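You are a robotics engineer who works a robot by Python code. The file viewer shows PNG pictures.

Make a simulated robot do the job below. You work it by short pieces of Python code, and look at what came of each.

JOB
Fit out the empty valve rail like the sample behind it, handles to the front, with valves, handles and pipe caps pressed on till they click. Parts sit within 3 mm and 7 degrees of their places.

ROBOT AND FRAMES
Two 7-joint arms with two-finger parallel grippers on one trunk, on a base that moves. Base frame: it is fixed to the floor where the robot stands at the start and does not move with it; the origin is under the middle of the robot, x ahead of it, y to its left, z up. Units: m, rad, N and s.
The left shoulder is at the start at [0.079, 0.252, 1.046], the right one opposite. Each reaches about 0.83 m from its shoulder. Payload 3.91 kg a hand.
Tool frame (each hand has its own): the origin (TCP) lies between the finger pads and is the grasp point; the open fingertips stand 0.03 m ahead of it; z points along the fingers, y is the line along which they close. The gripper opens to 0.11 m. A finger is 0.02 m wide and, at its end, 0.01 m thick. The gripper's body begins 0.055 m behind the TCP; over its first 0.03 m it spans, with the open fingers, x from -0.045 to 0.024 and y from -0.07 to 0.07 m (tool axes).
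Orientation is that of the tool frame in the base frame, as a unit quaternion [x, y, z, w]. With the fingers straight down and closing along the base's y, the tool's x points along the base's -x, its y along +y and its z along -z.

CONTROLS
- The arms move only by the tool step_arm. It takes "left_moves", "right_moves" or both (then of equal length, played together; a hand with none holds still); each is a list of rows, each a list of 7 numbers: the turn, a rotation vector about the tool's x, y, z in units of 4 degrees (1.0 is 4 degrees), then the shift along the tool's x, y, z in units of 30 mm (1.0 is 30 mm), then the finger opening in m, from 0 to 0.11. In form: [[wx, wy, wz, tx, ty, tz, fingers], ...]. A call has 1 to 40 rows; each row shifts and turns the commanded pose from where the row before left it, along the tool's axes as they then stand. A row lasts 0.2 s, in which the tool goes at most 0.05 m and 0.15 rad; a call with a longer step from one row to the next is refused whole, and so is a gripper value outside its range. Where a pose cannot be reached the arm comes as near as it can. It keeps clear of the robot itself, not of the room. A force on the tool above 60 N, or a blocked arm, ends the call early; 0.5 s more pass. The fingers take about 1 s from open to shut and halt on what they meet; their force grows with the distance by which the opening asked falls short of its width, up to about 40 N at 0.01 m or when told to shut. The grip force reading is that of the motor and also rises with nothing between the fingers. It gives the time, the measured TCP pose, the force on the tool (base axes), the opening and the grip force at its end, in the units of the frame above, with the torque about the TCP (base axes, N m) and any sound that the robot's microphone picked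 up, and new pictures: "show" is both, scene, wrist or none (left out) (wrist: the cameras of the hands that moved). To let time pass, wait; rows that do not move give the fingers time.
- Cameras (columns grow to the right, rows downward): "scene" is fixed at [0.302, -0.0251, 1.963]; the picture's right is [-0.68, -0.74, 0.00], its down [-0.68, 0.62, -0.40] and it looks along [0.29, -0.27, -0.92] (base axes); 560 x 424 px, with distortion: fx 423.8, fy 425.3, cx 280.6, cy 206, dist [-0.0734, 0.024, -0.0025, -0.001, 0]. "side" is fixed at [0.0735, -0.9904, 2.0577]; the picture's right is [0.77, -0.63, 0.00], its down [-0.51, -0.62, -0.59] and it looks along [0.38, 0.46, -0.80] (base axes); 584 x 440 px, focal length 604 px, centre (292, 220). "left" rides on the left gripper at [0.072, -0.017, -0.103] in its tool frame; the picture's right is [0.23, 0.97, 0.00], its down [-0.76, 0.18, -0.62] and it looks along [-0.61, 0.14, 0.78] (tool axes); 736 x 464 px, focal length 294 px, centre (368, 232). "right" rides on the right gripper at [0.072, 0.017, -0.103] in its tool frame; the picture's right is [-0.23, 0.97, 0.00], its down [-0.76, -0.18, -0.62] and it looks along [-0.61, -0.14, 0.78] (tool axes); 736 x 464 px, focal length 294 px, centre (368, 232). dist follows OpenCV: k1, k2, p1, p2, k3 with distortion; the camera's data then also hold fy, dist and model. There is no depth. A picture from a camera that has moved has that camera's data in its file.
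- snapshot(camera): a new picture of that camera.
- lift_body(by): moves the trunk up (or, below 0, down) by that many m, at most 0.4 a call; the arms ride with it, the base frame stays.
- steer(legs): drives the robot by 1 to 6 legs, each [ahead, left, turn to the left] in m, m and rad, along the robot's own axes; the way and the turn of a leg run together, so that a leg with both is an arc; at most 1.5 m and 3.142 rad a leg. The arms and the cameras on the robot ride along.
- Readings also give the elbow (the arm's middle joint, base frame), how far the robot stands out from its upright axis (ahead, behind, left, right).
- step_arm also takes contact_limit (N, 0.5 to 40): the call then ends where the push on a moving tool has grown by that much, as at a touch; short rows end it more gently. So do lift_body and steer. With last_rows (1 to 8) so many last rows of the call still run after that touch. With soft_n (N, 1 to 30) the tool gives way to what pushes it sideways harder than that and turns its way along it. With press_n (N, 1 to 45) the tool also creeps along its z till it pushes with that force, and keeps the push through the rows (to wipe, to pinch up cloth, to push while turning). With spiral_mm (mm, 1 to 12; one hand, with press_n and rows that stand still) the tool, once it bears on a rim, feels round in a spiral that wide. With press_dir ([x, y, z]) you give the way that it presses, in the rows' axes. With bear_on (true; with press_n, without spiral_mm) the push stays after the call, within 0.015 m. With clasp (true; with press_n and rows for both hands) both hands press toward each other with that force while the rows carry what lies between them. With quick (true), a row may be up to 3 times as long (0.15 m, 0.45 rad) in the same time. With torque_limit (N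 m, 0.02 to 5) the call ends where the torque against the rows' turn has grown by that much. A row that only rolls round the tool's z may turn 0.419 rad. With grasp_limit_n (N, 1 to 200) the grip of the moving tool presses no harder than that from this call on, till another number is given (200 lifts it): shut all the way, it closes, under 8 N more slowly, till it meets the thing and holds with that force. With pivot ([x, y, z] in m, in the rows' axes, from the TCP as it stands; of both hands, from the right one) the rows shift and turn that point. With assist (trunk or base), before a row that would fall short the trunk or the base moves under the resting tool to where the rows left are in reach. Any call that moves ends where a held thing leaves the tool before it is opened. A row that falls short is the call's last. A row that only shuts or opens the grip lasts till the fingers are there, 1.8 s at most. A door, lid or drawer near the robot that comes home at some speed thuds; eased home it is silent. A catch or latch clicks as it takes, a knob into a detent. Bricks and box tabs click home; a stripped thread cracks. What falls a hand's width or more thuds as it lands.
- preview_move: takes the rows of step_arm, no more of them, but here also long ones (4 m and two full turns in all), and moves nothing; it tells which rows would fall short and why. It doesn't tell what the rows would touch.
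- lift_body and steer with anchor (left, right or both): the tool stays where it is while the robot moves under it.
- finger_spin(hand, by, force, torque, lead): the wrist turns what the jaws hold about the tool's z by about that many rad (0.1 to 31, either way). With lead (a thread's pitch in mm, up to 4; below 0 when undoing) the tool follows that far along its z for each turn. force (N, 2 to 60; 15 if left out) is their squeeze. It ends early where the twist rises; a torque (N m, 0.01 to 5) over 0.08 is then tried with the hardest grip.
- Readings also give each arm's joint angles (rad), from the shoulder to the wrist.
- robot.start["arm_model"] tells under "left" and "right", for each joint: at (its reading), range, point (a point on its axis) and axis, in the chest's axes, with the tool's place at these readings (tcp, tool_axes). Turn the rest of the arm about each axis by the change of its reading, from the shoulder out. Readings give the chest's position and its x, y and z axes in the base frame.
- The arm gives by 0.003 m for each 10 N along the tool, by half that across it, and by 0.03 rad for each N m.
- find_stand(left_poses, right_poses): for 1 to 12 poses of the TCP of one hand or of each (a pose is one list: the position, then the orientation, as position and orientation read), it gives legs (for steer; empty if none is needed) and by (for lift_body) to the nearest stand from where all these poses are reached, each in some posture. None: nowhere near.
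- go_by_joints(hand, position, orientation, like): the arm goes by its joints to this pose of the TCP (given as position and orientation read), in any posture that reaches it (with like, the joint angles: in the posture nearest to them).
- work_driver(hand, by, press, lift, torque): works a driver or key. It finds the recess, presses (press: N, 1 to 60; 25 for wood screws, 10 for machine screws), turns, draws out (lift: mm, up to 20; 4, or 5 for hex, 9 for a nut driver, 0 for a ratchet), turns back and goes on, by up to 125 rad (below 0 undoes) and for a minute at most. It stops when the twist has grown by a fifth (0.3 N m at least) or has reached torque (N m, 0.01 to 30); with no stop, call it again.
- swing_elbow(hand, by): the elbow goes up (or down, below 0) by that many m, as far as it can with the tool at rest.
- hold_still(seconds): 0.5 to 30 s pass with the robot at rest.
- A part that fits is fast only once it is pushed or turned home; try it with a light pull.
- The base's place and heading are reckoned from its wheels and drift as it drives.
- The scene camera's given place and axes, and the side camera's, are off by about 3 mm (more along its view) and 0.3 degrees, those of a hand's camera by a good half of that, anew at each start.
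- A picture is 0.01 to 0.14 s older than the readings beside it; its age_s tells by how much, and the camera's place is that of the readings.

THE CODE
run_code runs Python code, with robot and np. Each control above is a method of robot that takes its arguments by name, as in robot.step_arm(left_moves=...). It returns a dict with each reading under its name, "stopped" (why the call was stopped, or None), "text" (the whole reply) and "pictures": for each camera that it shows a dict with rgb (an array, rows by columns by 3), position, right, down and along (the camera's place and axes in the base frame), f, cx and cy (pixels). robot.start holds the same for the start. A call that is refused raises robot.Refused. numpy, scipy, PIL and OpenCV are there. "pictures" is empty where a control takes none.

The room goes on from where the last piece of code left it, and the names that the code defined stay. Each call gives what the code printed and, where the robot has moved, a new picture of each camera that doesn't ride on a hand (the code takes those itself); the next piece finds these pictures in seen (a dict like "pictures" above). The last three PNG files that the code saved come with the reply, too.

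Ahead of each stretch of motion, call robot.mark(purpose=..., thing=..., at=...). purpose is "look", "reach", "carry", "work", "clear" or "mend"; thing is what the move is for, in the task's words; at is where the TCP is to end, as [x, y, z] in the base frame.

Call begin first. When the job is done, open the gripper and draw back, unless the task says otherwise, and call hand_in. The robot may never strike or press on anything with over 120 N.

Request:
begin()

```text
The code runs in /workdir/runs/start0.
t: 0.0
left_position: [0.3608, -0.0555, 1.1937]
left_orientation: [-0.001, 1.0, 0.0, 0.0]
left_contact_force: [0.1, -1.2, -0.4]
left_moment: [-0.02, 0.03, 0.01]
left_finger_gap: 0.1101
left_grip_force: 0.1
left_joint angles: [2.73, -0.023, -1.168, 1.356, -1.026, 2.011, -1.515]
left_elbow: [0.3523, 0.2194, 1.2374]
right_position: [0.2961, -0.3941, 1.1851]
right_orientation: [0.0, 1.0, 0.0, 0.0]
right_contact_force: [0.7, 0.0, 0.4]
right_moment: [-0.02, -0.02, -0.01]
right_finger_gap: 0.11
right_grip_force: 0.0
right_joint angles: [0.894, 2.194, 0.361, 1.908, 2.429, -1.925, 0.517]
right_elbow: [0.0404, -0.5154, 1.2482]
trunk travel left (down, up): [-0.308, 0.206]
robot x, y, heading: [-0.0028, 0.0015, 0.0]
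stands out: [0.434, 0.314, 0.315, 0.596]
chest position: [0.0637, 0.0011, 1.0587]
chest axes: [[0.837, 0.0, -0.5472], [0.0, 1.0, 0.0], [0.5472, 0.0, 0.837]]
at 0 s; pictures: scene, side
```

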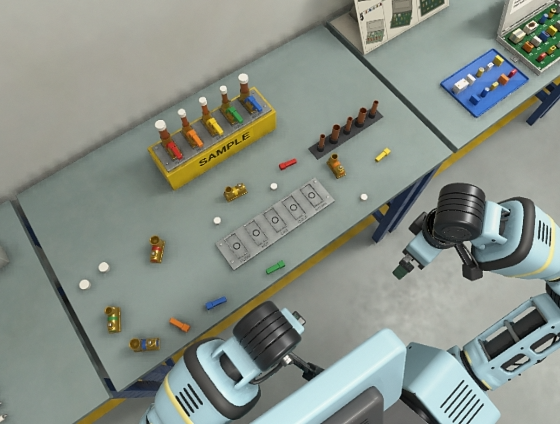

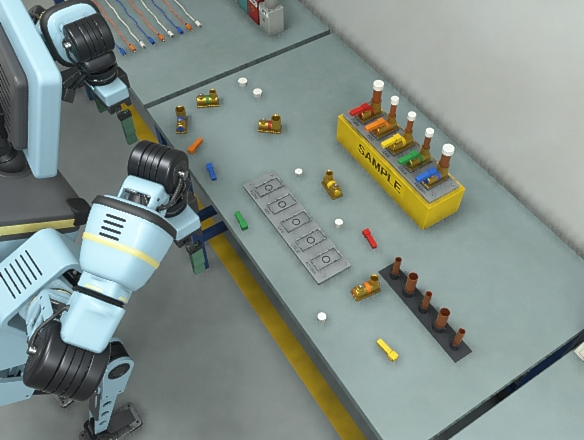

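```python
import numpy as np, cv2, pickle
from PIL import Image
s=robot.start
print(s.keys())
for k,v in s['pictures'].items():
    print(k,{a:(b if a!='rgb' else b.shape) for a,b in v.items()})
print(s['arm_model'])
def save(img,name,box=None,z=1):
    if box: img=img[box[1]:box[3],box[0]:box[2]]
    im=cv2.resize(np.ascontiguousarray(img),None,fx=z,fy=z,interpolation=cv2.INTER_CUBIC)
    Image.fromarray(im).save(name)
save(s['pictures']['scene']['rgb'],'a.png',(50,50,420,380),3.5)
save(s['pictures']['side']['rgb'],'b.png',(150,50,500,380),3.5)
```

```text
dict_keys(['stopped', 'text', 't', 'left_position', 'left_orientation', 'left_contact_force', 'left_moment', 'left_finger_gap', 'left_grip_force', 'left_joint angles', 'left_elbow', 'right_position', 'right_orientation', 'right_contact_force', 'right_moment', 'right_finger_gap', 'right_grip_force', 'right_joint angles', 'right_elbow', 'trunk travel left (down, up)', 'robot x, y, heading', 'stands out', 'chest position', 'chest axes', 'pictures', 'arm_model'])
scene {'position': array([ 0.302 , -0.0251,  1.963 ]), 'right': array([-0.6757, -0.7372,  0.    ]), 'down': array([-0.6759,  0.6195, -0.3992]), 'along': array([ 0.2943, -0.2698, -0.9169]), 'f': 423.8, 'cx': 280.6, 'cy': 206.0, 'fy': 425.3, 'dist': array([-0.0734,  0.024 , -0.0025, -0.001 ,  0.    ]), 'model': 'radial', 'age_s': 0.031, 'rgb': (424, 560, 3)}
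right {'position': array([ 0.2245, -0.3762,  1.2911]), 'right': array([ 2.258e-01,  9.742e-01, -9.000e-04]), 'down': array([ 0.7623, -0.1761,  0.6227]), 'along': array([ 0.6065, -0.1413, -0.7825]), 'f': 293.5, 'cx': 368.0, 'cy': 232.0, 'age_s': 0.035, 'rgb': (464, 736, 3)}
left {'position': array([ 0.2889, -0.0729,  1.2974]), 'right': array([-0.2279,  0.9736, -0.0015]), 'down': array([0.7615, 0.1792, 0.6229]), 'along': array([ 0.6067,  0.1408, -0.7823]), 'f': 293.5, 'cx': 368.0, 'cy': 232.0, 'age_s': 0.049, 'rgb': (464, 736, 3)}
side {'position': array([ 0.0735, -0.9904,  2.0577]), 'right': array([ 0.7749, -0.6321,  0.    ]), 'down': array([-0.5083, -0.6233, -0.5943]), 'along': array([ 0.3756,  0.4605, -0.8043]), 'f': 604.4, 'cx': 292.0, 'cy': 220.0, 'age_s': 0.037, 'rgb': (440, 584, 3)}
{'left': {'at': [2.73022, -0.02304, -1.16763, 1.35682, -1.02695, 2.00992, -1.51529], 'range': [[-1.15192, 2.96706], [-0.40143, 2.56563], [-2.56563, 2.56563], [0.03491, 2.51327], [-2.86234, 2.86234], [-2.00713, 2.00713], [-3.00197, 3.00197]], 'point': [[0.02, 0.182, 0.0], [0.02, 0.252, 0.0], [0.0599, 0.2497, 0.0915], [0.142, 0.2168, 0.3091], [0.1291, 0.1331, 0.3674], [0.0717, -0.0556, 0.4361], [0.1018, -0.0556, 0.3901]], 'axis': [[0.0, -1.0, 0.0], [-0.9166, 0.0, 0.3999], [-0.3998, 0.023, -0.9163], [0.8395, -0.3922, -0.3761], [0.2747, 0.9035, -0.329], [0.8356, -0.055, 0.5466], [-0.5475, 0.0006, 0.8368]], 'slides': [False, False, False, False, False, False, False], 'tcp': [0.1757, -0.0557, 0.2771], 'tool_axes': [[-0.8368, -0.0004, -0.5475], [-0.0001, 1.0, -0.0007], [0.5475, -0.0006, -0.8368]]}, 'right': {'at': [0.89378, 2.19475, 0.36181, 1.90817, 2.43002, -1.92457, 0.51697], 'range': [[-1.15192, 2.96706], [-0.40143, 2.56563], [-2.56563, 2.56563], [0.03491, 2.51327], [-2.86234, 2.86234], [-2.00713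, 2.00713], [-3.00197, 3.00197]], 'point': [[0.02, -0.182, 0.0], [0.02, -0.252, 0.0], [-0.0255, -0.333, 0.0365], [-0.1207, -0.5159, 0.1491], [-0.0816, -0.4912, 0.2409], [0.0213, -0.3943, 0.3947], [0.0514, -0.3943, 0.3487]], 'axis': [[0.0, -1.0, 0.0], [-0.6265, 0.0, -0.7794], [-0.4554, -0.8116, 0.3661], [-0.8134, 0.5464, 0.1997], [0.4924, 0.4638, 0.7365], [0.4136, -0.8692, 0.2708], [0.5478, 0.0, -0.8366]], 'slides': [False, False, False, False, False, False, False], 'tcp': [0.1254, -0.3943, 0.2358], 'tool_axes': [[-0.8366, -0.0002, -0.5478], [-0.0002, 1.0, -0.0001], [0.5478, 0.0, -0.8366]]}}
at 0 s; pictures: a.png, b.png
```

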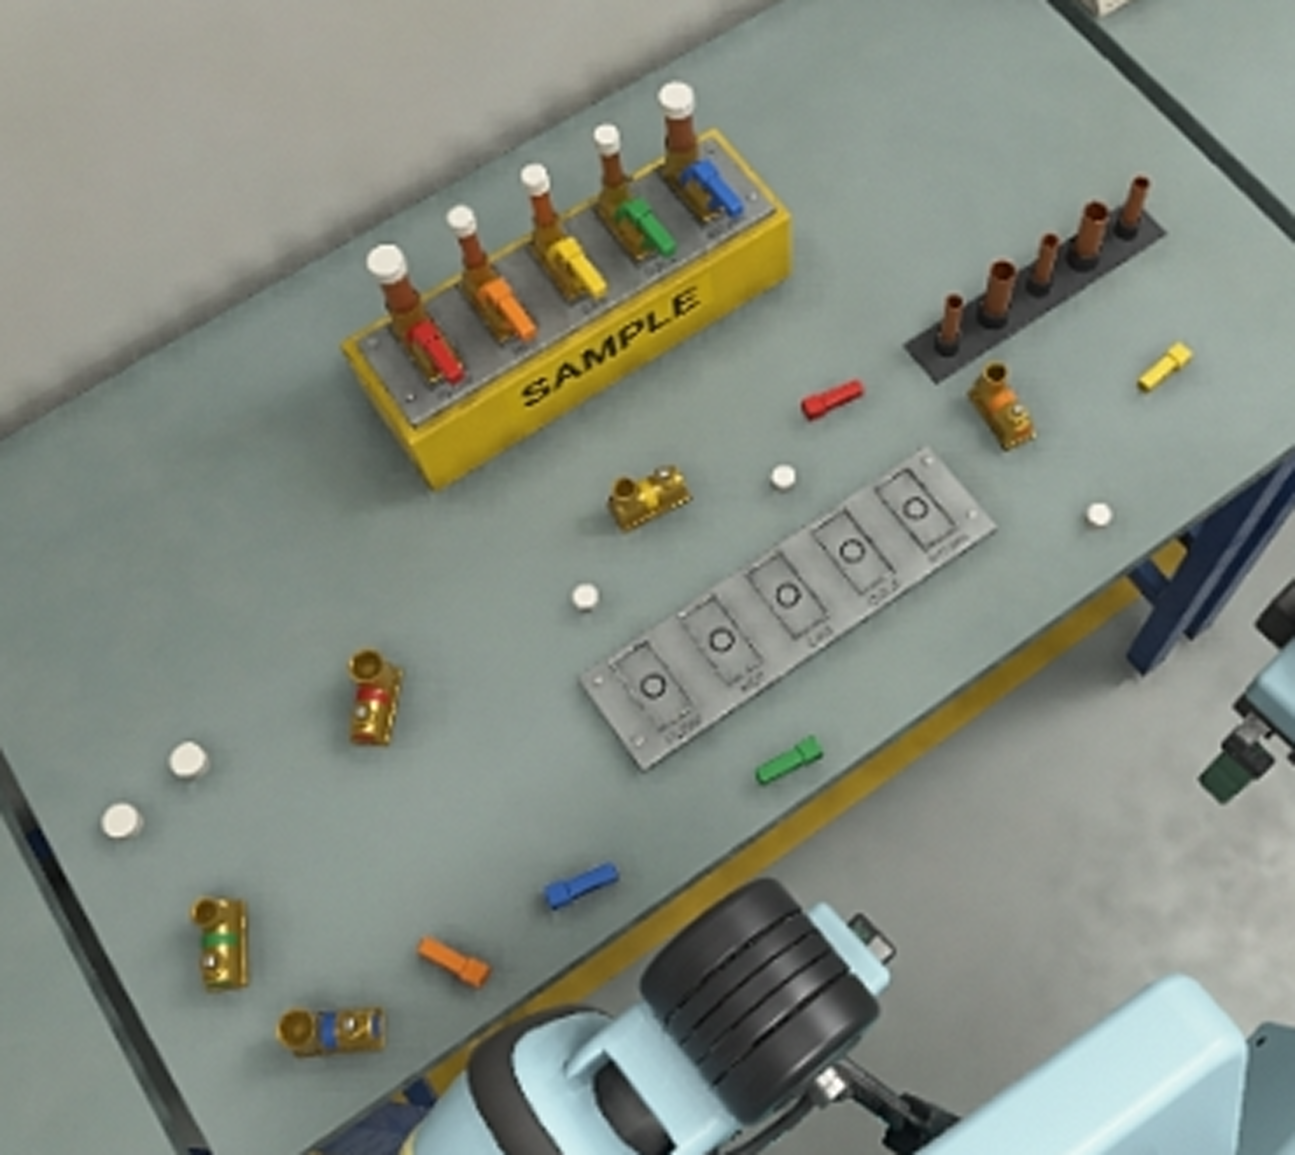

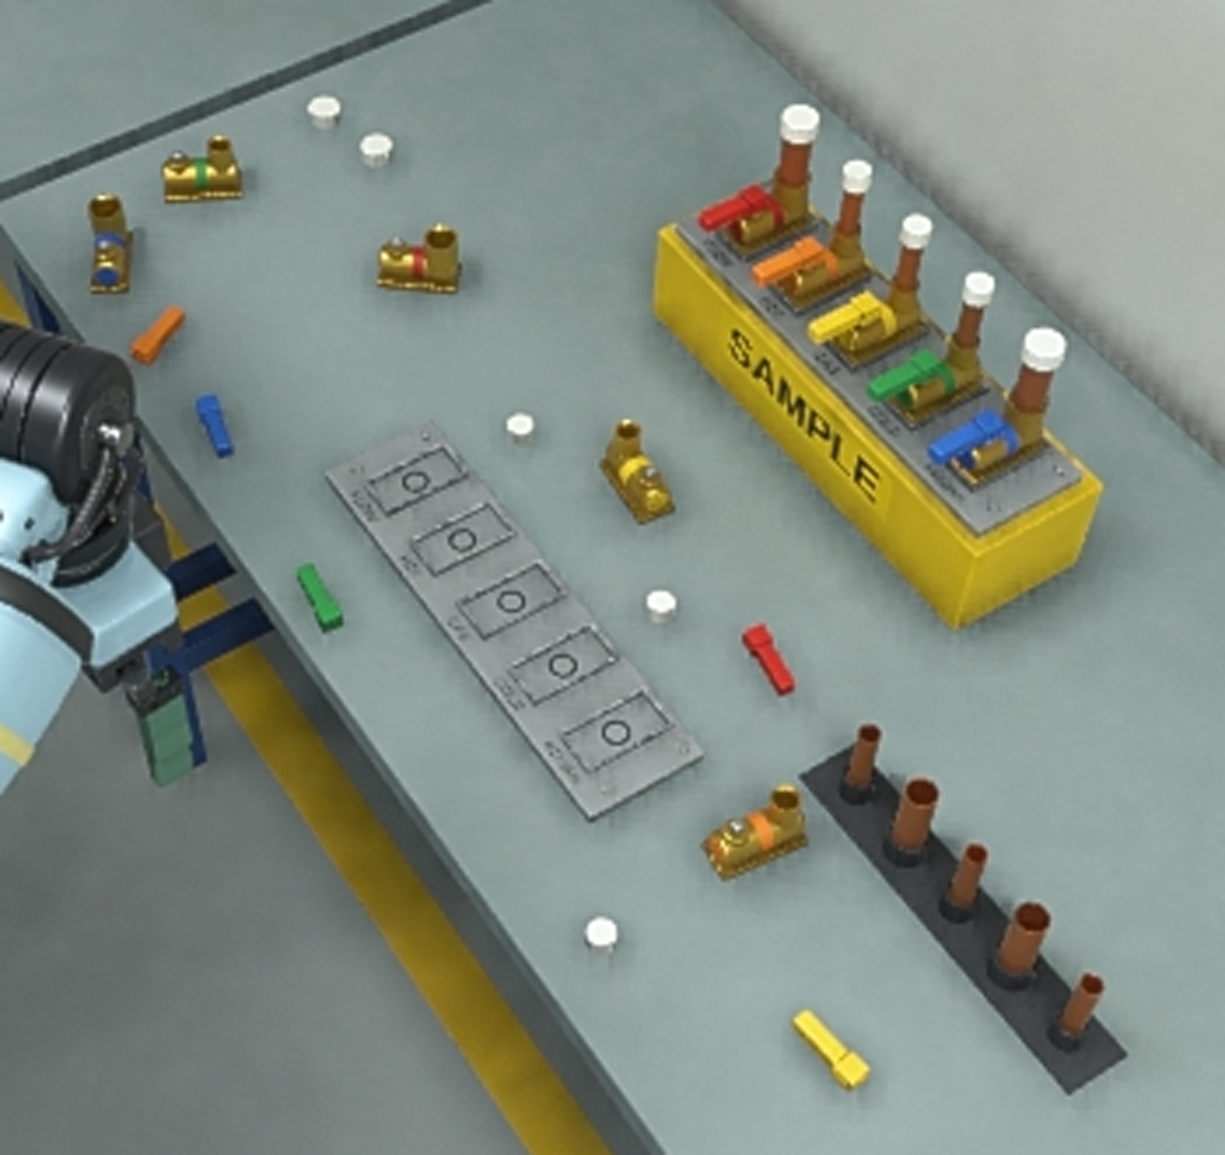

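```python
save(s['pictures']['left']['rgb'],'a.png',None,2)
save(s['pictures']['right']['rgb'],'b.png',None,2)
save(s['pictures']['side']['rgb'],'c.png',(330,70,475,235),7)
```

```text
at 0 s; pictures: a.png, b.png, c.png
```

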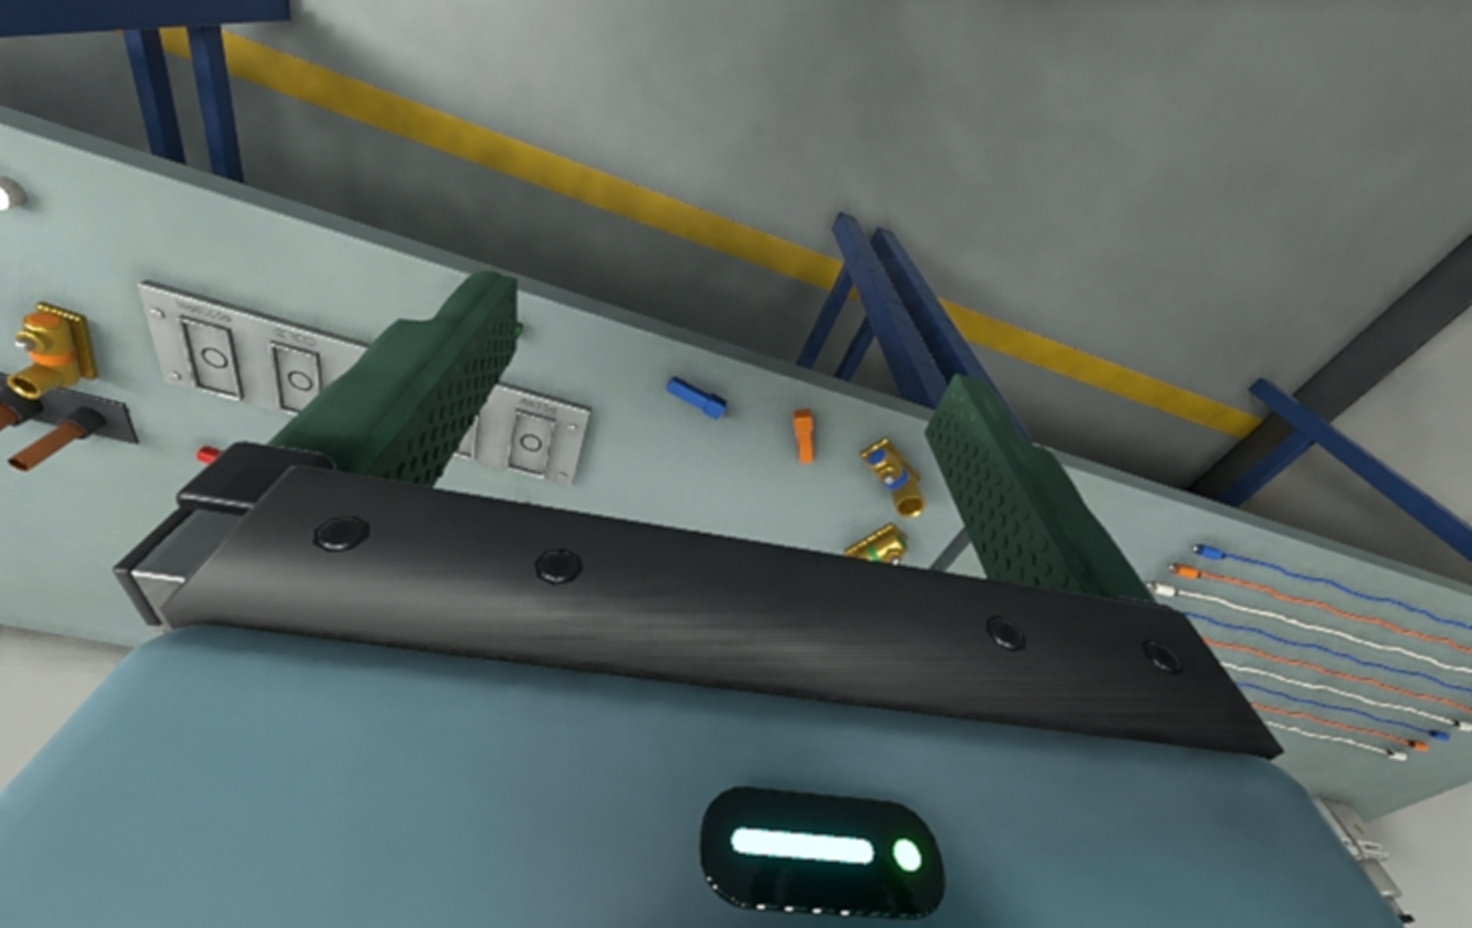

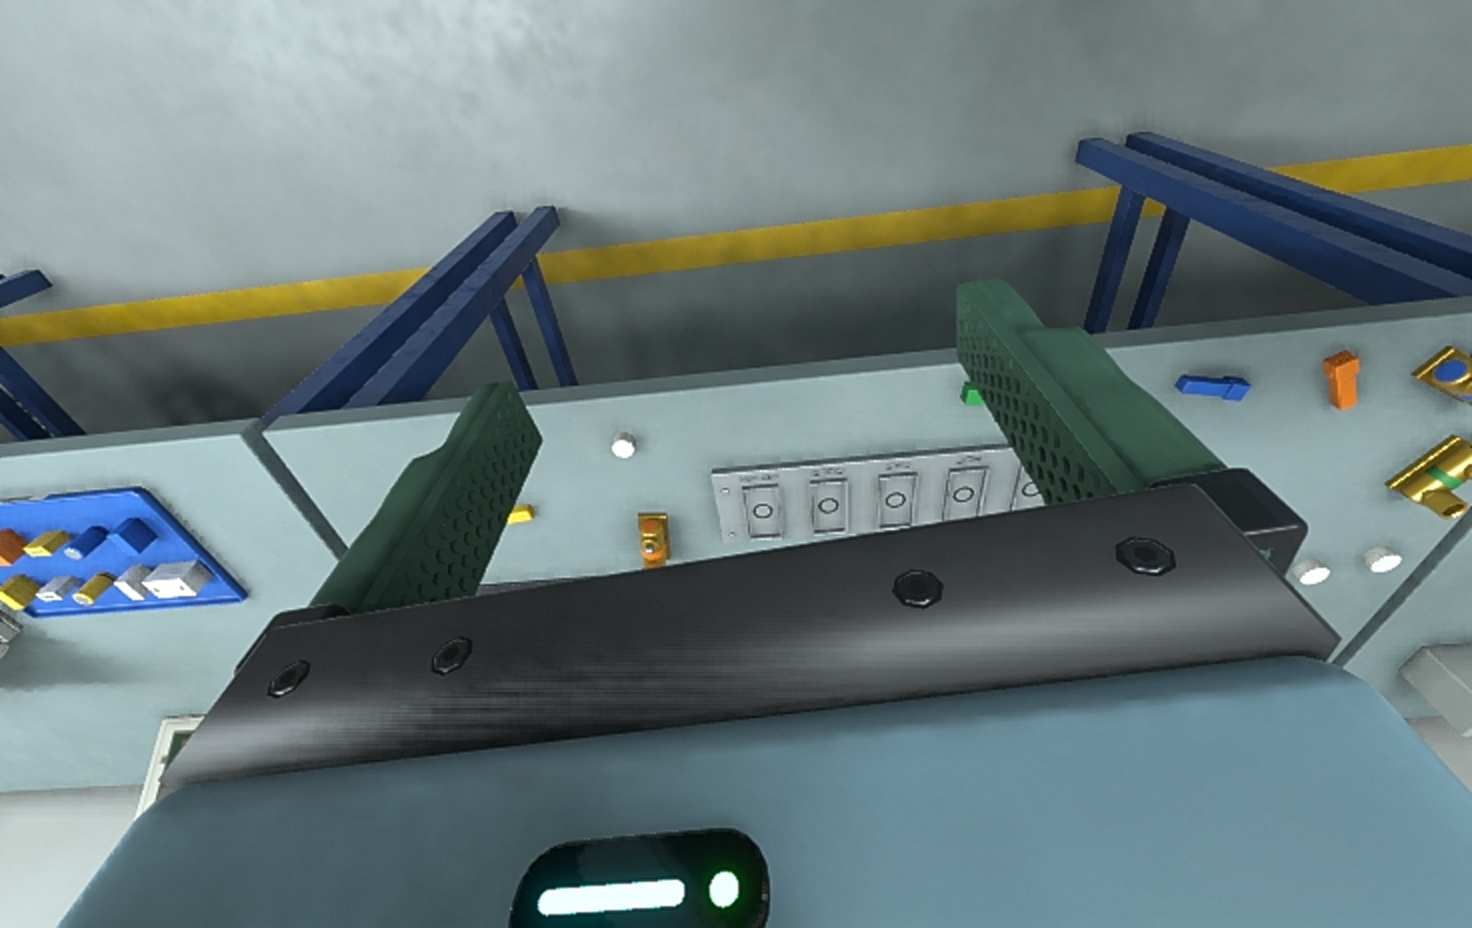

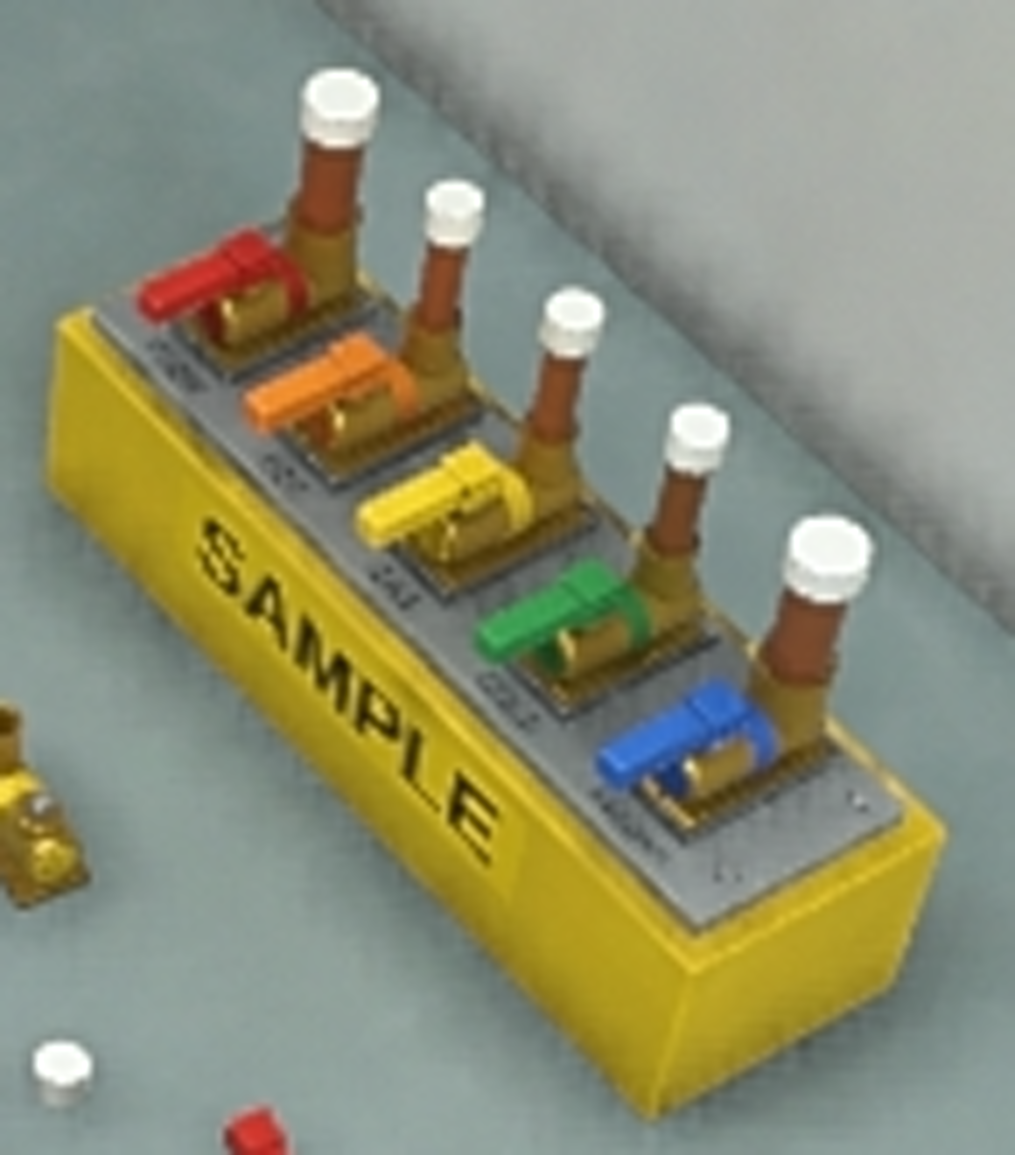

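```python
from scipy.spatial.transform import Rotation as Rot
from scipy.optimize import least_squares
def proj(c,P):
    P=np.atleast_2d(np.array(P,float))-c['position']
    x=P@c['right']/(P@c['along']); y=P@c['down']/(P@c['along'])
    if c.get('dist') is not None:
        k1,k2,p1,p2,k3=c['dist']; r2=x*x+y*y; g=1+k1*r2+k2*r2*r2+k3*r2**3
        x,y=x*g+2*p1*x*y+p2*(r2+2*x*x), y*g+p1*(r2+2*y*y)+2*p2*x*y
    return np.stack([c['f']*x+c['cx'],c.get('fy',c['f'])*y+c['cy']],1)
def ray(c,u,v):
    x=(u-c['cx'])/c['f']; y=(v-c['cy'])/c.get('fy',c['f'])
    if c.get('dist') is not None:
        x,y=cv2.undistortPoints(np.array([[[x,y]]],float),np.eye(3),np.array(c['dist']))[0,0]
    d=x*c['right']+y*c['down']+c['along']; return d/np.linalg.norm(d)
def onz(c,u,v,z):
    d=ray(c,u,v); return c['position']+d*(z-c['position'][2])/d[2]
def tri(obs):
    A=np.zeros((3,3));b=np.zeros(3)
    for c,u,v in obs:
        d=ray(c,u,v);M=np.eye(3)-np.outer(d,d);A+=M;b+=M@c['position']
    P=np.linalg.solve(A,b)
    return P,[np.round(proj(c,P)[0]-[u,v],1) for c,u,v in obs]
def snap(cam,n=4):
    ims=[robot.snapshot(camera=cam)['pictures'][cam] for i in range(n)]
    c=dict(ims[-1]); c['rgb']=np.clip(np.mean([i['rgb'].astype(float) for i in ims],0)+.5,0,255).astype(np.uint8)
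    return c
SC=snap('scene',6); SD=snap('side',6)
np.set_printoptions(precision=4,suppress=True,linewidth=150)
def a2(p): return (50+(p[0]+.5)/3.5-.5,50+(p[1]+.5)/3.5-.5)
def b2(p): return (150+(p[0]+.5)/3.5-.5,50+(p[1]+.5)/3.5-.5)
pts={'s1':((653,685),(416,482)),'s2':((721,640),(462,540)),'s3':((788,595),(511,601)),'s4':((852,551),(563,665)),'s5':((916,508),(617,732)),
'capB1':((120,820),(323,107)),'capB2':((187,759),(376,146)),'cap1':((585,596),(520,423)),'cap2':((783,475),(660,602)),'cap3':((1099,514),(601,931)),
'p1':((954,301),(869,733)),'p2':((1002,269),(921,791)),'p3':((1049,241),(975,853)),'p4':((1095,211),(1032,915)),'p5':((1141,183),(1092,983)),
'S1':((386,259),(799,118)),'S2':((460,216),(856,171)),'S3':((534,175),(916,226)),'S4':((606,135),(979,284)),'S5':((676,95),(1044,343)),
'redsock':((367,662),(442,235)),'redstem':((362,712),(397,243)),'gsock':((206,911),(219,144)),'gstem':((209,962),(177,158)),
'bsock':((296,1026),(106,205)),'bstem':((349,1025),(110,241)),'ysock':((626,488),(628,429)),'ystem':((664,473),(650,472)),'osock':((995,373),(786,795)),'ostem':((1017,412),(737,827)),
'plateFL':((645,770),(325,473)),'plateFR':((996,526),(592,819)),'plateBR':((927,447),(704,755)),'plateBL':((579,683),(432,421)),
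'boxFRbot':((790,276),(957,627)),'boxFRtop':((792,213),(976,545))}
T={}
for k,(a,b) in pts.items():
    P,e=tri([(SC,*a2(a)),(SD,*b2(b))]); T[k]=P; print(k,P,e)
```

```text
s1 [ 0.654  -0.1821  0.8545] [array([-0.1, -0.2]), array([-0.2,  0.1])]
s2 [ 0.6462 -0.2461  0.8549] [array([-0.1, -0.2]), array([-0.2,  0.2])]
s3 [ 0.6385 -0.311   0.8555] [array([-0.1, -0.2]), array([-0.3,  0.2])]
s4 [ 0.632  -0.3755  0.8544] [array([-0.1, -0.2]), array([-0.2,  0.2])]
s5 [ 0.6244 -0.4406  0.8548] [array([-0.1, -0.3]), array([-0.3,  0.2])]
capB1 [0.8445 0.191  0.8585] [array([-0. , -0.1]), array([-0.1,  0.1])]
capB2 [0.8512 0.1256 0.8563] [array([-0. , -0.1]), array([-0.1,  0.1])]
cap1 [ 0.7468 -0.1894  0.8592] [array([-0.1, -0.3]), array([-0.3,  0.2])]
cap2 [ 0.7192 -0.379   0.8573] [array([ 0., -0.]), array([-0.,  0.])]
cap3 [ 0.5178 -0.5475  0.8565] [array([-0.1, -0.2]), array([-0.3,  0.2])]
p1 [ 0.72   -0.5719  0.918 ] [array([-0.1, -0.2]), array([-0.2,  0.2])]
p2 [ 0.7144 -0.6234  0.9188] [array([-0. , -0.1]), array([-0.1,  0.1])]
p3 [ 0.7087 -0.6748  0.9166] [array([-0.1, -0.2]), array([-0.3,  0.3])]
p4 [ 0.7032 -0.7262  0.9175] [array([-0.1, -0.3]), array([-0.4,  0.3])]
p5 [ 0.6973 -0.7788  0.9162] [array([-0.2, -0.4]), array([-0.6,  0.4])]
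S1 [ 0.9773 -0.2203  1.049 ] [array([-0.1, -0.2]), array([-0.2,  0.2])]
S2 [ 0.9712 -0.2842  1.0477] [array([-0. , -0.1]), array([-0.1,  0.1])]
S3 [ 0.964  -0.3487  1.0471] [array([-0.1, -0.2]), array([-0.2,  0.2])]
S4 [ 0.9571 -0.4135  1.0462] [array([-0.1, -0.3]), array([-0.3,  0.3])]
S5 [ 0.9493 -0.4779  1.0474] [array([-0.1, -0.3]), array([-0.3,  0.3])]
redsock [ 0.8024 -0.0262  0.8967] [array([-0.1, -0.3]), array([-0.3,  0.2])]
redstem [0.7782 0.0005 0.8831] [array([-0.1, -0.2]), array([-0.2,  0.1])]
gsock [0.7288 0.1731 0.894 ] [array([-0.2, -0.4]), array([-0.3,  0.2])]
gstem [0.7013 0.1948 0.8802] [array([ 0., -0.]), array([-0.1,  0. ])]
bsock [0.6189 0.1706 0.8944] [array([-0.1, -0.3]), array([-0.2,  0.1])]
bstem [0.6    0.143  0.8854] [array([-0.7, -1.4]), array([-1.2,  0.6])]
ysock [ 0.7832 -0.2672  0.8946] [array([-0.3, -0.5]), array([-0.5,  0.4])]
ystem [ 0.7766 -0.3008  0.8832] [array([-0.1, -0.2]), array([-0.2,  0.2])]
osock [ 0.6589 -0.5619  0.8914] [array([-0.3, -0.6]), array([-0.7,  0.5])]
ostem [ 0.6243 -0.5549  0.8794] [array([-0.3, -0.5]), array([-0.6,  0.5])]
plateFL [ 0.6063 -0.1334  0.8554] [array([-0.2, -0.4]), array([-0.4,  0.2])]
plateFR [ 0.5692 -0.4795  0.8505] [array([-0.1, -0.2]), array([-0.2,  0.2])]
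plateBR [ 0.6603 -0.489   0.8494] [array([-0.1, -0.2]), array([-0.3,  0.2])]
plateBL [ 0.6983 -0.141   0.8518] [array([-0.5, -1. ]), array([-1. ,  0.7])]
boxFRbot [ 0.8699 -0.5214  0.8447] [array([-0.5, -0.9]), array([-1.1,  0.9])]
boxFRtop [ 0.8647 -0.5209  0.9429] [array([-0.4, -0.8]), array([-0.9,  0.8])]
at 0 s; pictures: none, as the robot has not moved
```

```python
pts2={'h_red_hub':((815,405),(756,636)),'h_red_end':((858,388),(785,686)),'h_yel_hub':((1180,352),(851,1067)),'h_yel_end':((1144,383),(803,1019)),
'h_grn_hub':((809,747),(329,613)),'h_grn_end':((761,774),(306,571)),'h_blu_hub':((558,892),(207,404)),'h_blu_end':((613,872),(224,448)),'h_org_hub':((477,968),(145,349)),'h_org_end':((425,945),(177,313))}
for k,(a,b) in pts2.items():
    P,e=tri([(SC,*a2(a)),(SD,*b2(b))]); T[k]=P; print(k,P,e)
for n in ['red','yel','grn','blu','org']:
    d=T[f'h_{n}_end']-T[f'h_{n}_hub']; print(n,np.degrees(np.arctan2(d[1],d[0]))%360,np.linalg.norm(d[:2]))
for p in [(330,1138),(700,880),(1290,450)]: print('edge',onz(SC,*a2(p),0.848))
def Rz(psi):
    c,s_=np.cos(np.radians(psi)),np.sin(np.radians(psi))
    return np.array([[c,s_,0],[s_,-c,0],[0,0,-1.]])
def pose(p,psi): return list(map(float,p))+list(map(float,Rot.from_matrix(Rz(psi)).as_quat()))
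L=[pose([0.79,-0.013,0.885],132),pose([0.715,0.184,0.885],142),pose([0.61,0.157,0.885],235),pose([0.845,0.191,0.88],180),pose([0.851,0.125,0.88],180),pose([0.654,-0.182,0.885],173.5),pose([0.624,-0.44,0.885],173.5),pose([0.645,-0.443,1.02],173.5),pose([0.56,0.06,0.88],20)]
R=[pose([0.78,-0.284,0.885],259),pose([0.64,-0.558,0.885],168),pose([0.697,-0.779,0.92],173.5),pose([0.675,-0.184,0.95],173.5),pose([0.675,-0.184,1.02],173.5),pose([0.518,-0.547,0.88],173.5),pose([0.747,-0.189,0.88],173.5)]
r=robot.find_stand(left_poses=L,right_poses=R); print(r['text'])
```

```text
h_red_hub [ 0.7503 -0.4433  0.8577] [array([-0.1, -0.2]), array([-0.2,  0.2])]
h_red_end [ 0.74   -0.484   0.8518] [array([-0.1, -0.2]), array([-0.3,  0.2])]
h_yel_hub [ 0.5752 -0.7129  0.8568] [array([-0.1, -0.2]), array([-0.2,  0.2])]
h_yel_end [ 0.5772 -0.6702  0.8508] [array([-0.1, -0.2]), array([-0.2,  0.2])]
h_grn_hub [ 0.5336 -0.2382  0.8555] [array([0., 0.]), array([0., 0.])]
h_grn_end [ 0.5433 -0.1971  0.8539] [array([-0. , -0.1]), array([-0.1,  0.1])]
h_blu_hub [ 0.5768 -0.0251  0.859 ] [array([-0. , -0.1]), array([-0.1,  0. ])]
h_blu_end [ 0.5629 -0.0653  0.854 ] [array([-0.2, -0.4]), array([-0.4,  0.2])]
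h_org_hub [0.5736 0.054  0.8565] [array([0.1, 0.1]), array([ 0.1, -0.1])]
h_org_end [0.6142 0.0724 0.8541] [array([-0.1, -0.3]), array([-0.2,  0.1])]
red 255.77810846293 0.04192102626978051
yel 87.33474354282487 0.042752685282186294
grn 76.77174765414975 0.0423113070892153
blu 250.85983865359134 0.042517547143487745
org 24.370799347549724 0.044620568933296724
edge [0.5524 0.2061 0.848 ]
edge [ 0.5146 -0.1098  0.848 ]
edge [ 0.4489 -0.7159  0.848 ]
legs: None
by: None
at 0 s; pictures: scene, side
```

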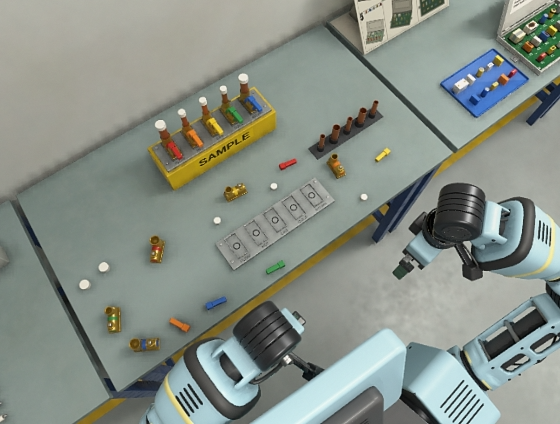

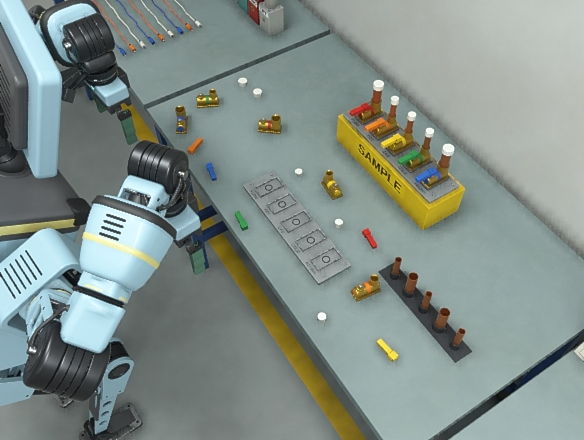

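```python
AM=s['arm_model']
def fk_chest(h,q):
    m=AM[h]; Rm=np.eye(3); t=np.zeros(3); pts=[];axs=[]
    for i in range(7):
        a=np.array(m['axis'][i]);a=a/np.linalg.norm(a);p=np.array(m['point'][i])
        pts.append(Rm@p+t);axs.append(Rm@a)
        Ri=Rot.from_rotvec(a*(q[i]-m['at'][i])).as_matrix()
        t=t+Rm@(p-Ri@p); Rm=Rm@Ri
    return Rm@np.array(m['tcp'])+t, Rm@np.array(m['tool_axes']).T, np.array(pts),np.array(axs)
CH0=(np.array(s['chest position']),np.array(s['chest axes']).T)
for h in ['left','right']:
    p,Rm,pp,_=fk_chest(h,s[h+'_joint angles']); print(CH0[0]+CH0[1]@p,(CH0[1]@Rm).round(3).tolist(), CH0[0]+CH0[1]@pp[1])
def ik(h,p,Rm,ch,q0,it=80):
    pc=ch[1].T@(np.array(p)-ch[0]); Rc=ch[1].T@Rm
    q=np.array(q0,float); lo,hi=np.array(AM[h]['range']).T
    for i in range(it):
        pp,RR,P,A=fk_chest(h,q)
        e=np.r_[pc-pp,0.3*Rot.from_matrix(Rc@RR.T).as_rotvec()]
        if np.linalg.norm(e)<3e-4: break
        J=np.r_[np.cross(A,pp-P).T,0.3*A.T]
        free=np.ones(7,bool)
        for k in range(3):
            Jf=J*free; dq=Jf.T@np.linalg.solve(Jf@Jf.T+1e-4*np.eye(6),e)
            bad=((q<=lo+1e-6)&(dq<0))|((q>=hi-1e-6)&(dq>0))
            if not bad.any(): break
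            free&=~bad
        dq*=min(1,0.4/(np.abs(dq).max()+1e-9)); q=np.clip(q+dq,lo,hi)
    return q,np.linalg.norm(e)
for nm,a,b in [('Lall',L,None),('Rall',None,R),('L nocap',L[:3]+L[5:8],None),('both small',L[:3]+L[5:7],R[:4]),('both small2',L[:3]+L[5:7],R[:3]),('L0',L[:6],R[:3])]:
    kw={}
    if a: kw['left_poses']=a
    if b: kw['right_poses']=b
    r=robot.find_stand(**kw); print(nm,r['text'].replace('\n',' '))
```

```text
[ 0.3625 -0.0544  1.1944] [[-1.0, -0.001, -0.001], [-0.001, 1.0, 0.0], [0.001, 0.0, -1.0]] [0.0804 0.2531 1.0478]
[ 0.2978 -0.3936  1.1873] [[-1.0, 0.0, 0.0], [0.001, 1.0, -0.0], [-0.0, -0.0, -1.0]] [ 0.0804 -0.2509  1.0478]
Lall legs: [[0.225, -0.3, 0.0], [0.0, 0.0, -0.262]] by: -0.1
Rall legs: [[0.225, -0.15, 0.0]] by: 0.0
L nocap legs: [[0.225, -0.375, 0.0]] by: 0.0
both small legs: [[0.3, -0.3, 0.0]] by: 0.0
both small2 legs: [[0.3, -0.3, 0.0]] by: 0.0
L0 legs: [[0.3, -0.225, 0.0]] by: 0.0
at 0 s; pictures: scene, side
```

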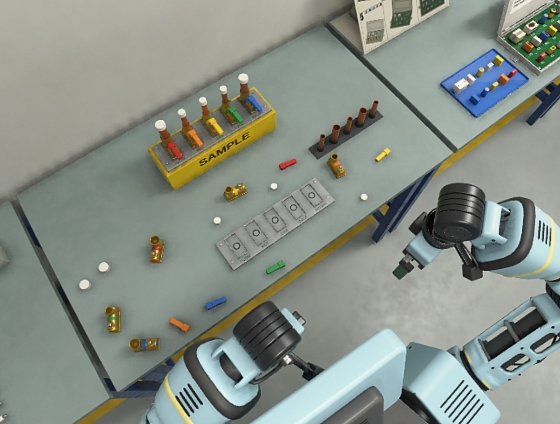

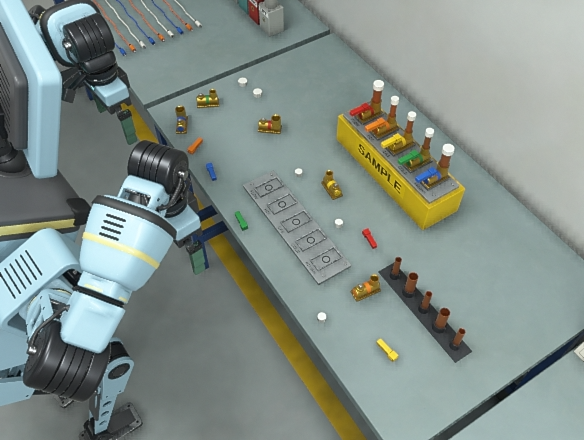

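```python
save(SD['rgb'],'a.png',(0,0,360,440),2.6)
save(SC['rgb'],'b.png',None,2.4)
def chest_at(x,y,th,dz=0):
    Rb=Rot.from_euler('z',th).as_matrix()
    return (Rb@(CH0[0]-[-0.0028,0.0015,0])+[x,y,dz],Rb@CH0[1])
rng=np.random.default_rng(0)
def reach(h,p,psi,ch,n=6):
    best=None; lo,hi=np.array(AM[h]['range']).T
    for k in range(n):
        q0=AM[h]['at'] if k==0 else rng.uniform(lo,hi)
        q,e=ik(h,p,Rz(psi),ch,q0,60)
        if best is None or e<best[1]: best=(q,e)
        if e<1e-3: break
    return best
Lp=[([0.79,-0.013,0.875],132),([0.715,0.184,0.875],142),([0.61,0.157,0.875],235),([0.845,0.191,0.88],180),([0.851,0.125,0.88],180),([0.654,-0.182,0.875],173.5),([0.632,-0.376,0.875],173.5),([0.624,-0.44,0.875],173.5),([0.645,-0.443,1.0],173.5),([0.58,0.056,0.88],24),([0.575,-0.03,0.88],251),([0.535,-0.23,0.88],77)]
Rp=[([0.78,-0.284,0.875],259),([0.64,-0.558,0.875],168),([0.697,-0.779,0.92],173.5),([0.697,-0.779,1.0],173.5),([0.675,-0.184,0.95],173.5),([0.675,-0.184,1.02],173.5),([0.518,-0.547,0.88],173.5),([0.747,-0.189,0.88],173.5),([0.75,-0.445,0.88],256),([0.575,-0.71,0.88],87)]
for st in [(0.2,-0.25,-0.114),(0.23,-0.25,-0.114),(0.25,-0.25,-0.114),(0.23,-0.22,-0.114),(0.23,-0.25,0)]:
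    ch=chest_at(*st)
    print(st,[int(1000*reach('left',p,ps,ch)[1]) for p,ps in Lp],[int(1000*reach('right',p,ps,ch)[1]) for p,ps in Rp])
```

```text
(0.2, -0.25, -0.114) [0, 0, 0, 0, 0, 0, 0, 0, 0, 0, 0, 0] [242, 0, 0, 0, 0, 0, 0, 0, 0, 0]
(0.23, -0.25, -0.114) [0, 0, 0, 0, 0, 0, 0, 0, 0, 6, 17, 0] [0, 0, 0, 0, 0, 0, 15, 0, 0, 0]
(0.25, -0.25, -0.114) [0, 0, 0, 0, 0, 0, 0, 0, 0, 22, 33, 0] [0, 0, 0, 0, 0, 0, 31, 0, 0, 0]
(0.23, -0.22, -0.114) [0, 0, 0, 0, 0, 0, 0, 0, 0, 11, 13, 0] [0, 0, 0, 0, 275, 0, 9, 139, 0, 0]
(0.23, -0.25, 0) [0, 0, 0, 0, 0, 0, 0, 0, 0, 0, 0, 0] [0, 0, 0, 0, 0, 227, 38, 0, 0, 0]
at 0 s; pictures: a.png, b.png
```

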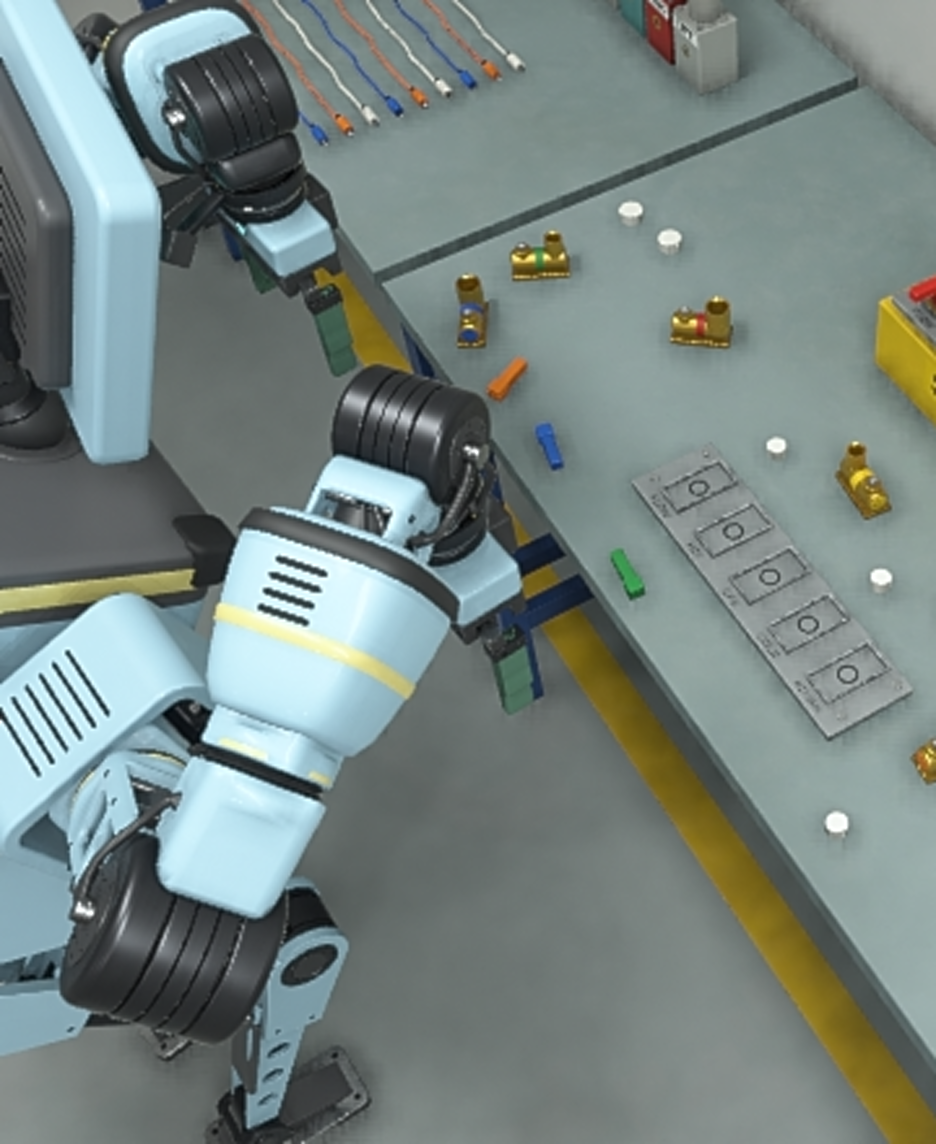

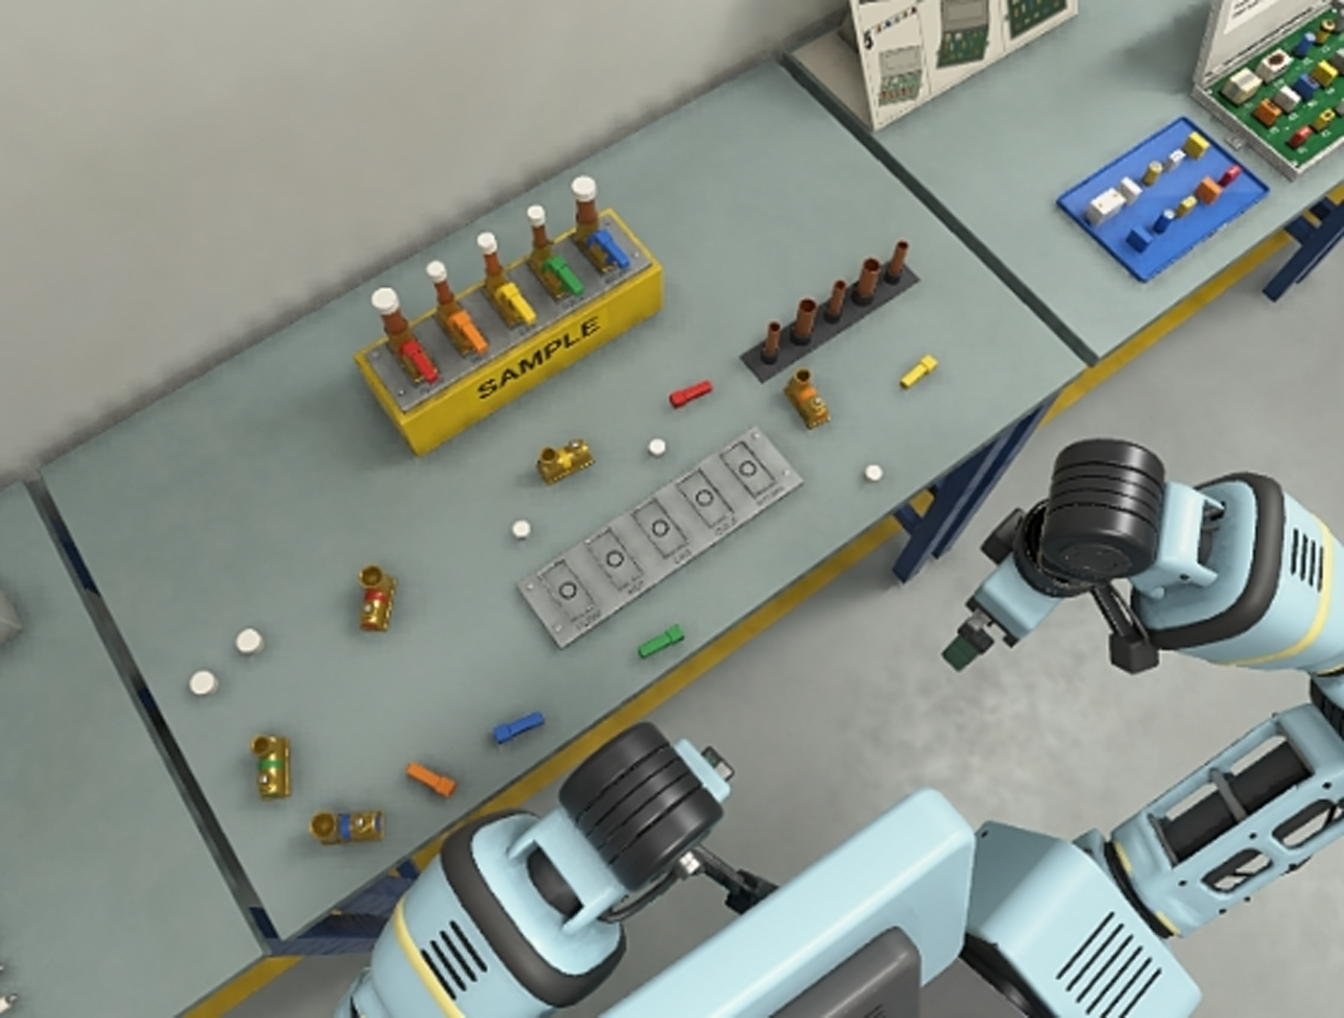

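```python
from scipy.spatial.transform import Slerp
ST={'last':s}
def cur(h):
    r=ST['last']; return np.array(r[h+'_position'],float),Rot.from_quat(r[h+'_orientation']).as_matrix()
def yaw_of(Rm): return np.degrees(np.arctan2(Rm[1,0],Rm[0,0]))%360
def rows_from(p0,R0,poses):
    rows=[]
    for p,Rm,g in poses:
        w=Rot.from_matrix(R0.T@Rm).as_rotvec()/np.radians(4); t=R0.T@(p-p0)/0.03
        rows.append([float(x) for x in (*w,*t,g)]); p0,R0=p,Rm
    return rows
def long_rows(h,wps,g=0.05):
    p0,R0=cur(h); poses=[]; ps0=yaw_of(R0); pp=p0
    for p,ps in wps:
        n=max(1,int(np.ceil(abs(ps-ps0)/100)))
        for k in range(1,n+1): poses.append((pp+(np.array(p)-pp)*k/n,Rz(ps0+(ps-ps0)*k/n),g))
        pp=np.array(p);ps0=ps
    return rows_from(p0,R0,poses)
def to_robot(st,p,ps):
    Rb=Rot.from_euler('z',st[2]).as_matrix()
    return Rb.T@(np.array(p)-[st[0],st[1],0])+[-0.0028,0.0015,0], ps-np.degrees(st[2])
def up(p,d=0.08): return [p[0],p[1],p[2]+d]
slot=[T['s%d'%i].copy() for i in range(1,6)]
def S(i,z,dx=0): return [slot[i-1][0]+dx*.9935,slot[i-1][1]-dx*.1138,z]
def pp_(p,ps,q,qs=173.5): return [(up(p),ps),(p,ps),(up(p),ps),(up(q),qs),(q,qs),(up(q),qs)]
seqs={'L1':('left',pp_([0.79,-0.013,0.885],132,S(1,.89))+pp_([0.715,0.184,0.885],142,S(4,.89))+pp_([0.61,0.157,0.885],235,S(5,.89))),
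'L2':('left',pp_([0.78,-0.284,0.885],259,S(3,.89))+pp_([0.575,-0.03,0.88],251,S(5,.91,-.02))+pp_([0.58,0.056,0.88],24,S(2,.91,-.02))),
'L3':('left',pp_([0.535,-0.23,0.88],77,S(4,.91,-.02))+pp_([0.845,0.191,0.88],173.5,S(5,.97,.02))+pp_([0.747,-0.189,0.88],173.5,S(2,.97,.02))),
'R1':('right',pp_([0.64,-0.558,0.885],168,S(2,.89))+pp_([0.78,-0.284,0.885],259,S(3,.89))+pp_([0.75,-0.445,0.88],256,S(1,.91,-.02))),
'R2':('right',pp_([0.575,-0.71,0.88],87,S(3,.91,-.02))+pp_([0.697,-0.779,0.92],173.5,S(1,.95,.02))+pp_([0.518,-0.547,0.88],173.5,S(4,.97,.02)))}
for st in [(0.19,-0.25,-0.114)]:
  for k,(h,w) in seqs.items():
    w2=[to_robot(st,p,ps) for p,ps in w]
    try:
        r=robot.preview_move(**{h+'_moves':long_rows(h,w2)}); print(st,k,r['text'])
    except robot.Refused as e: print(k,'refused',e)
```

```text
(0.19, -0.25, -0.114) L1 left hand would fall short: row 1, 2, 3, 7, 8, 9, 10 (row 1: joint 7 at its end (1 is at the shoulder); short by 0.032 m and 0.052 rad; another posture of the arm reaches the last pose; with assist the robot looks for a place from which the rows are in reach)
(0.19, -0.25, -0.114) L2 left hand would fall short: row 14, 15, 16, 17 (row 14: joint 6, 7 at its end (1 is at the shoulder); short by 0.213 m and 1.117 rad; another posture of the arm reaches the last pose; with assist the robot looks for a place from which the rows are in reach)
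(0.19, -0.25, -0.114) L3 left hand would fall short: row 7, 8, 9, 10, 11, 12 (row 7: joint 7 at its end (1 is at the shoulder); short by 0.016 m and 0.0 rad; another posture of the arm reaches the last pose; with assist the robot looks for a place from which the rows are in reach)
(0.19, -0.25, -0.114) R1 right hand would fall short: row 4, 5, 6, 7, 8, 9, 10, 11, 12, 13, 14, 15, 16, 17, 18 (row 4: joint 2 at its end (1 is at the shoulder); short by 0.181 m and 0.052 rad; another posture of the arm reaches the last pose; with assist the robot looks for a place from which the rows are in reach)
(0.19, -0.25, -0.114) R2 right hand would fall short: row 4, 5, 6, 7, 10, 11, 12, 13, 16, 17, 18 (row 4: joint 2 at its end (1 is at the shoulder); short by 0.103 m and 0.384 rad; another posture of the arm reaches the last pose; with assist the robot looks for a place from which the rows are in reach)
at 0 s; pictures: scene, side
```

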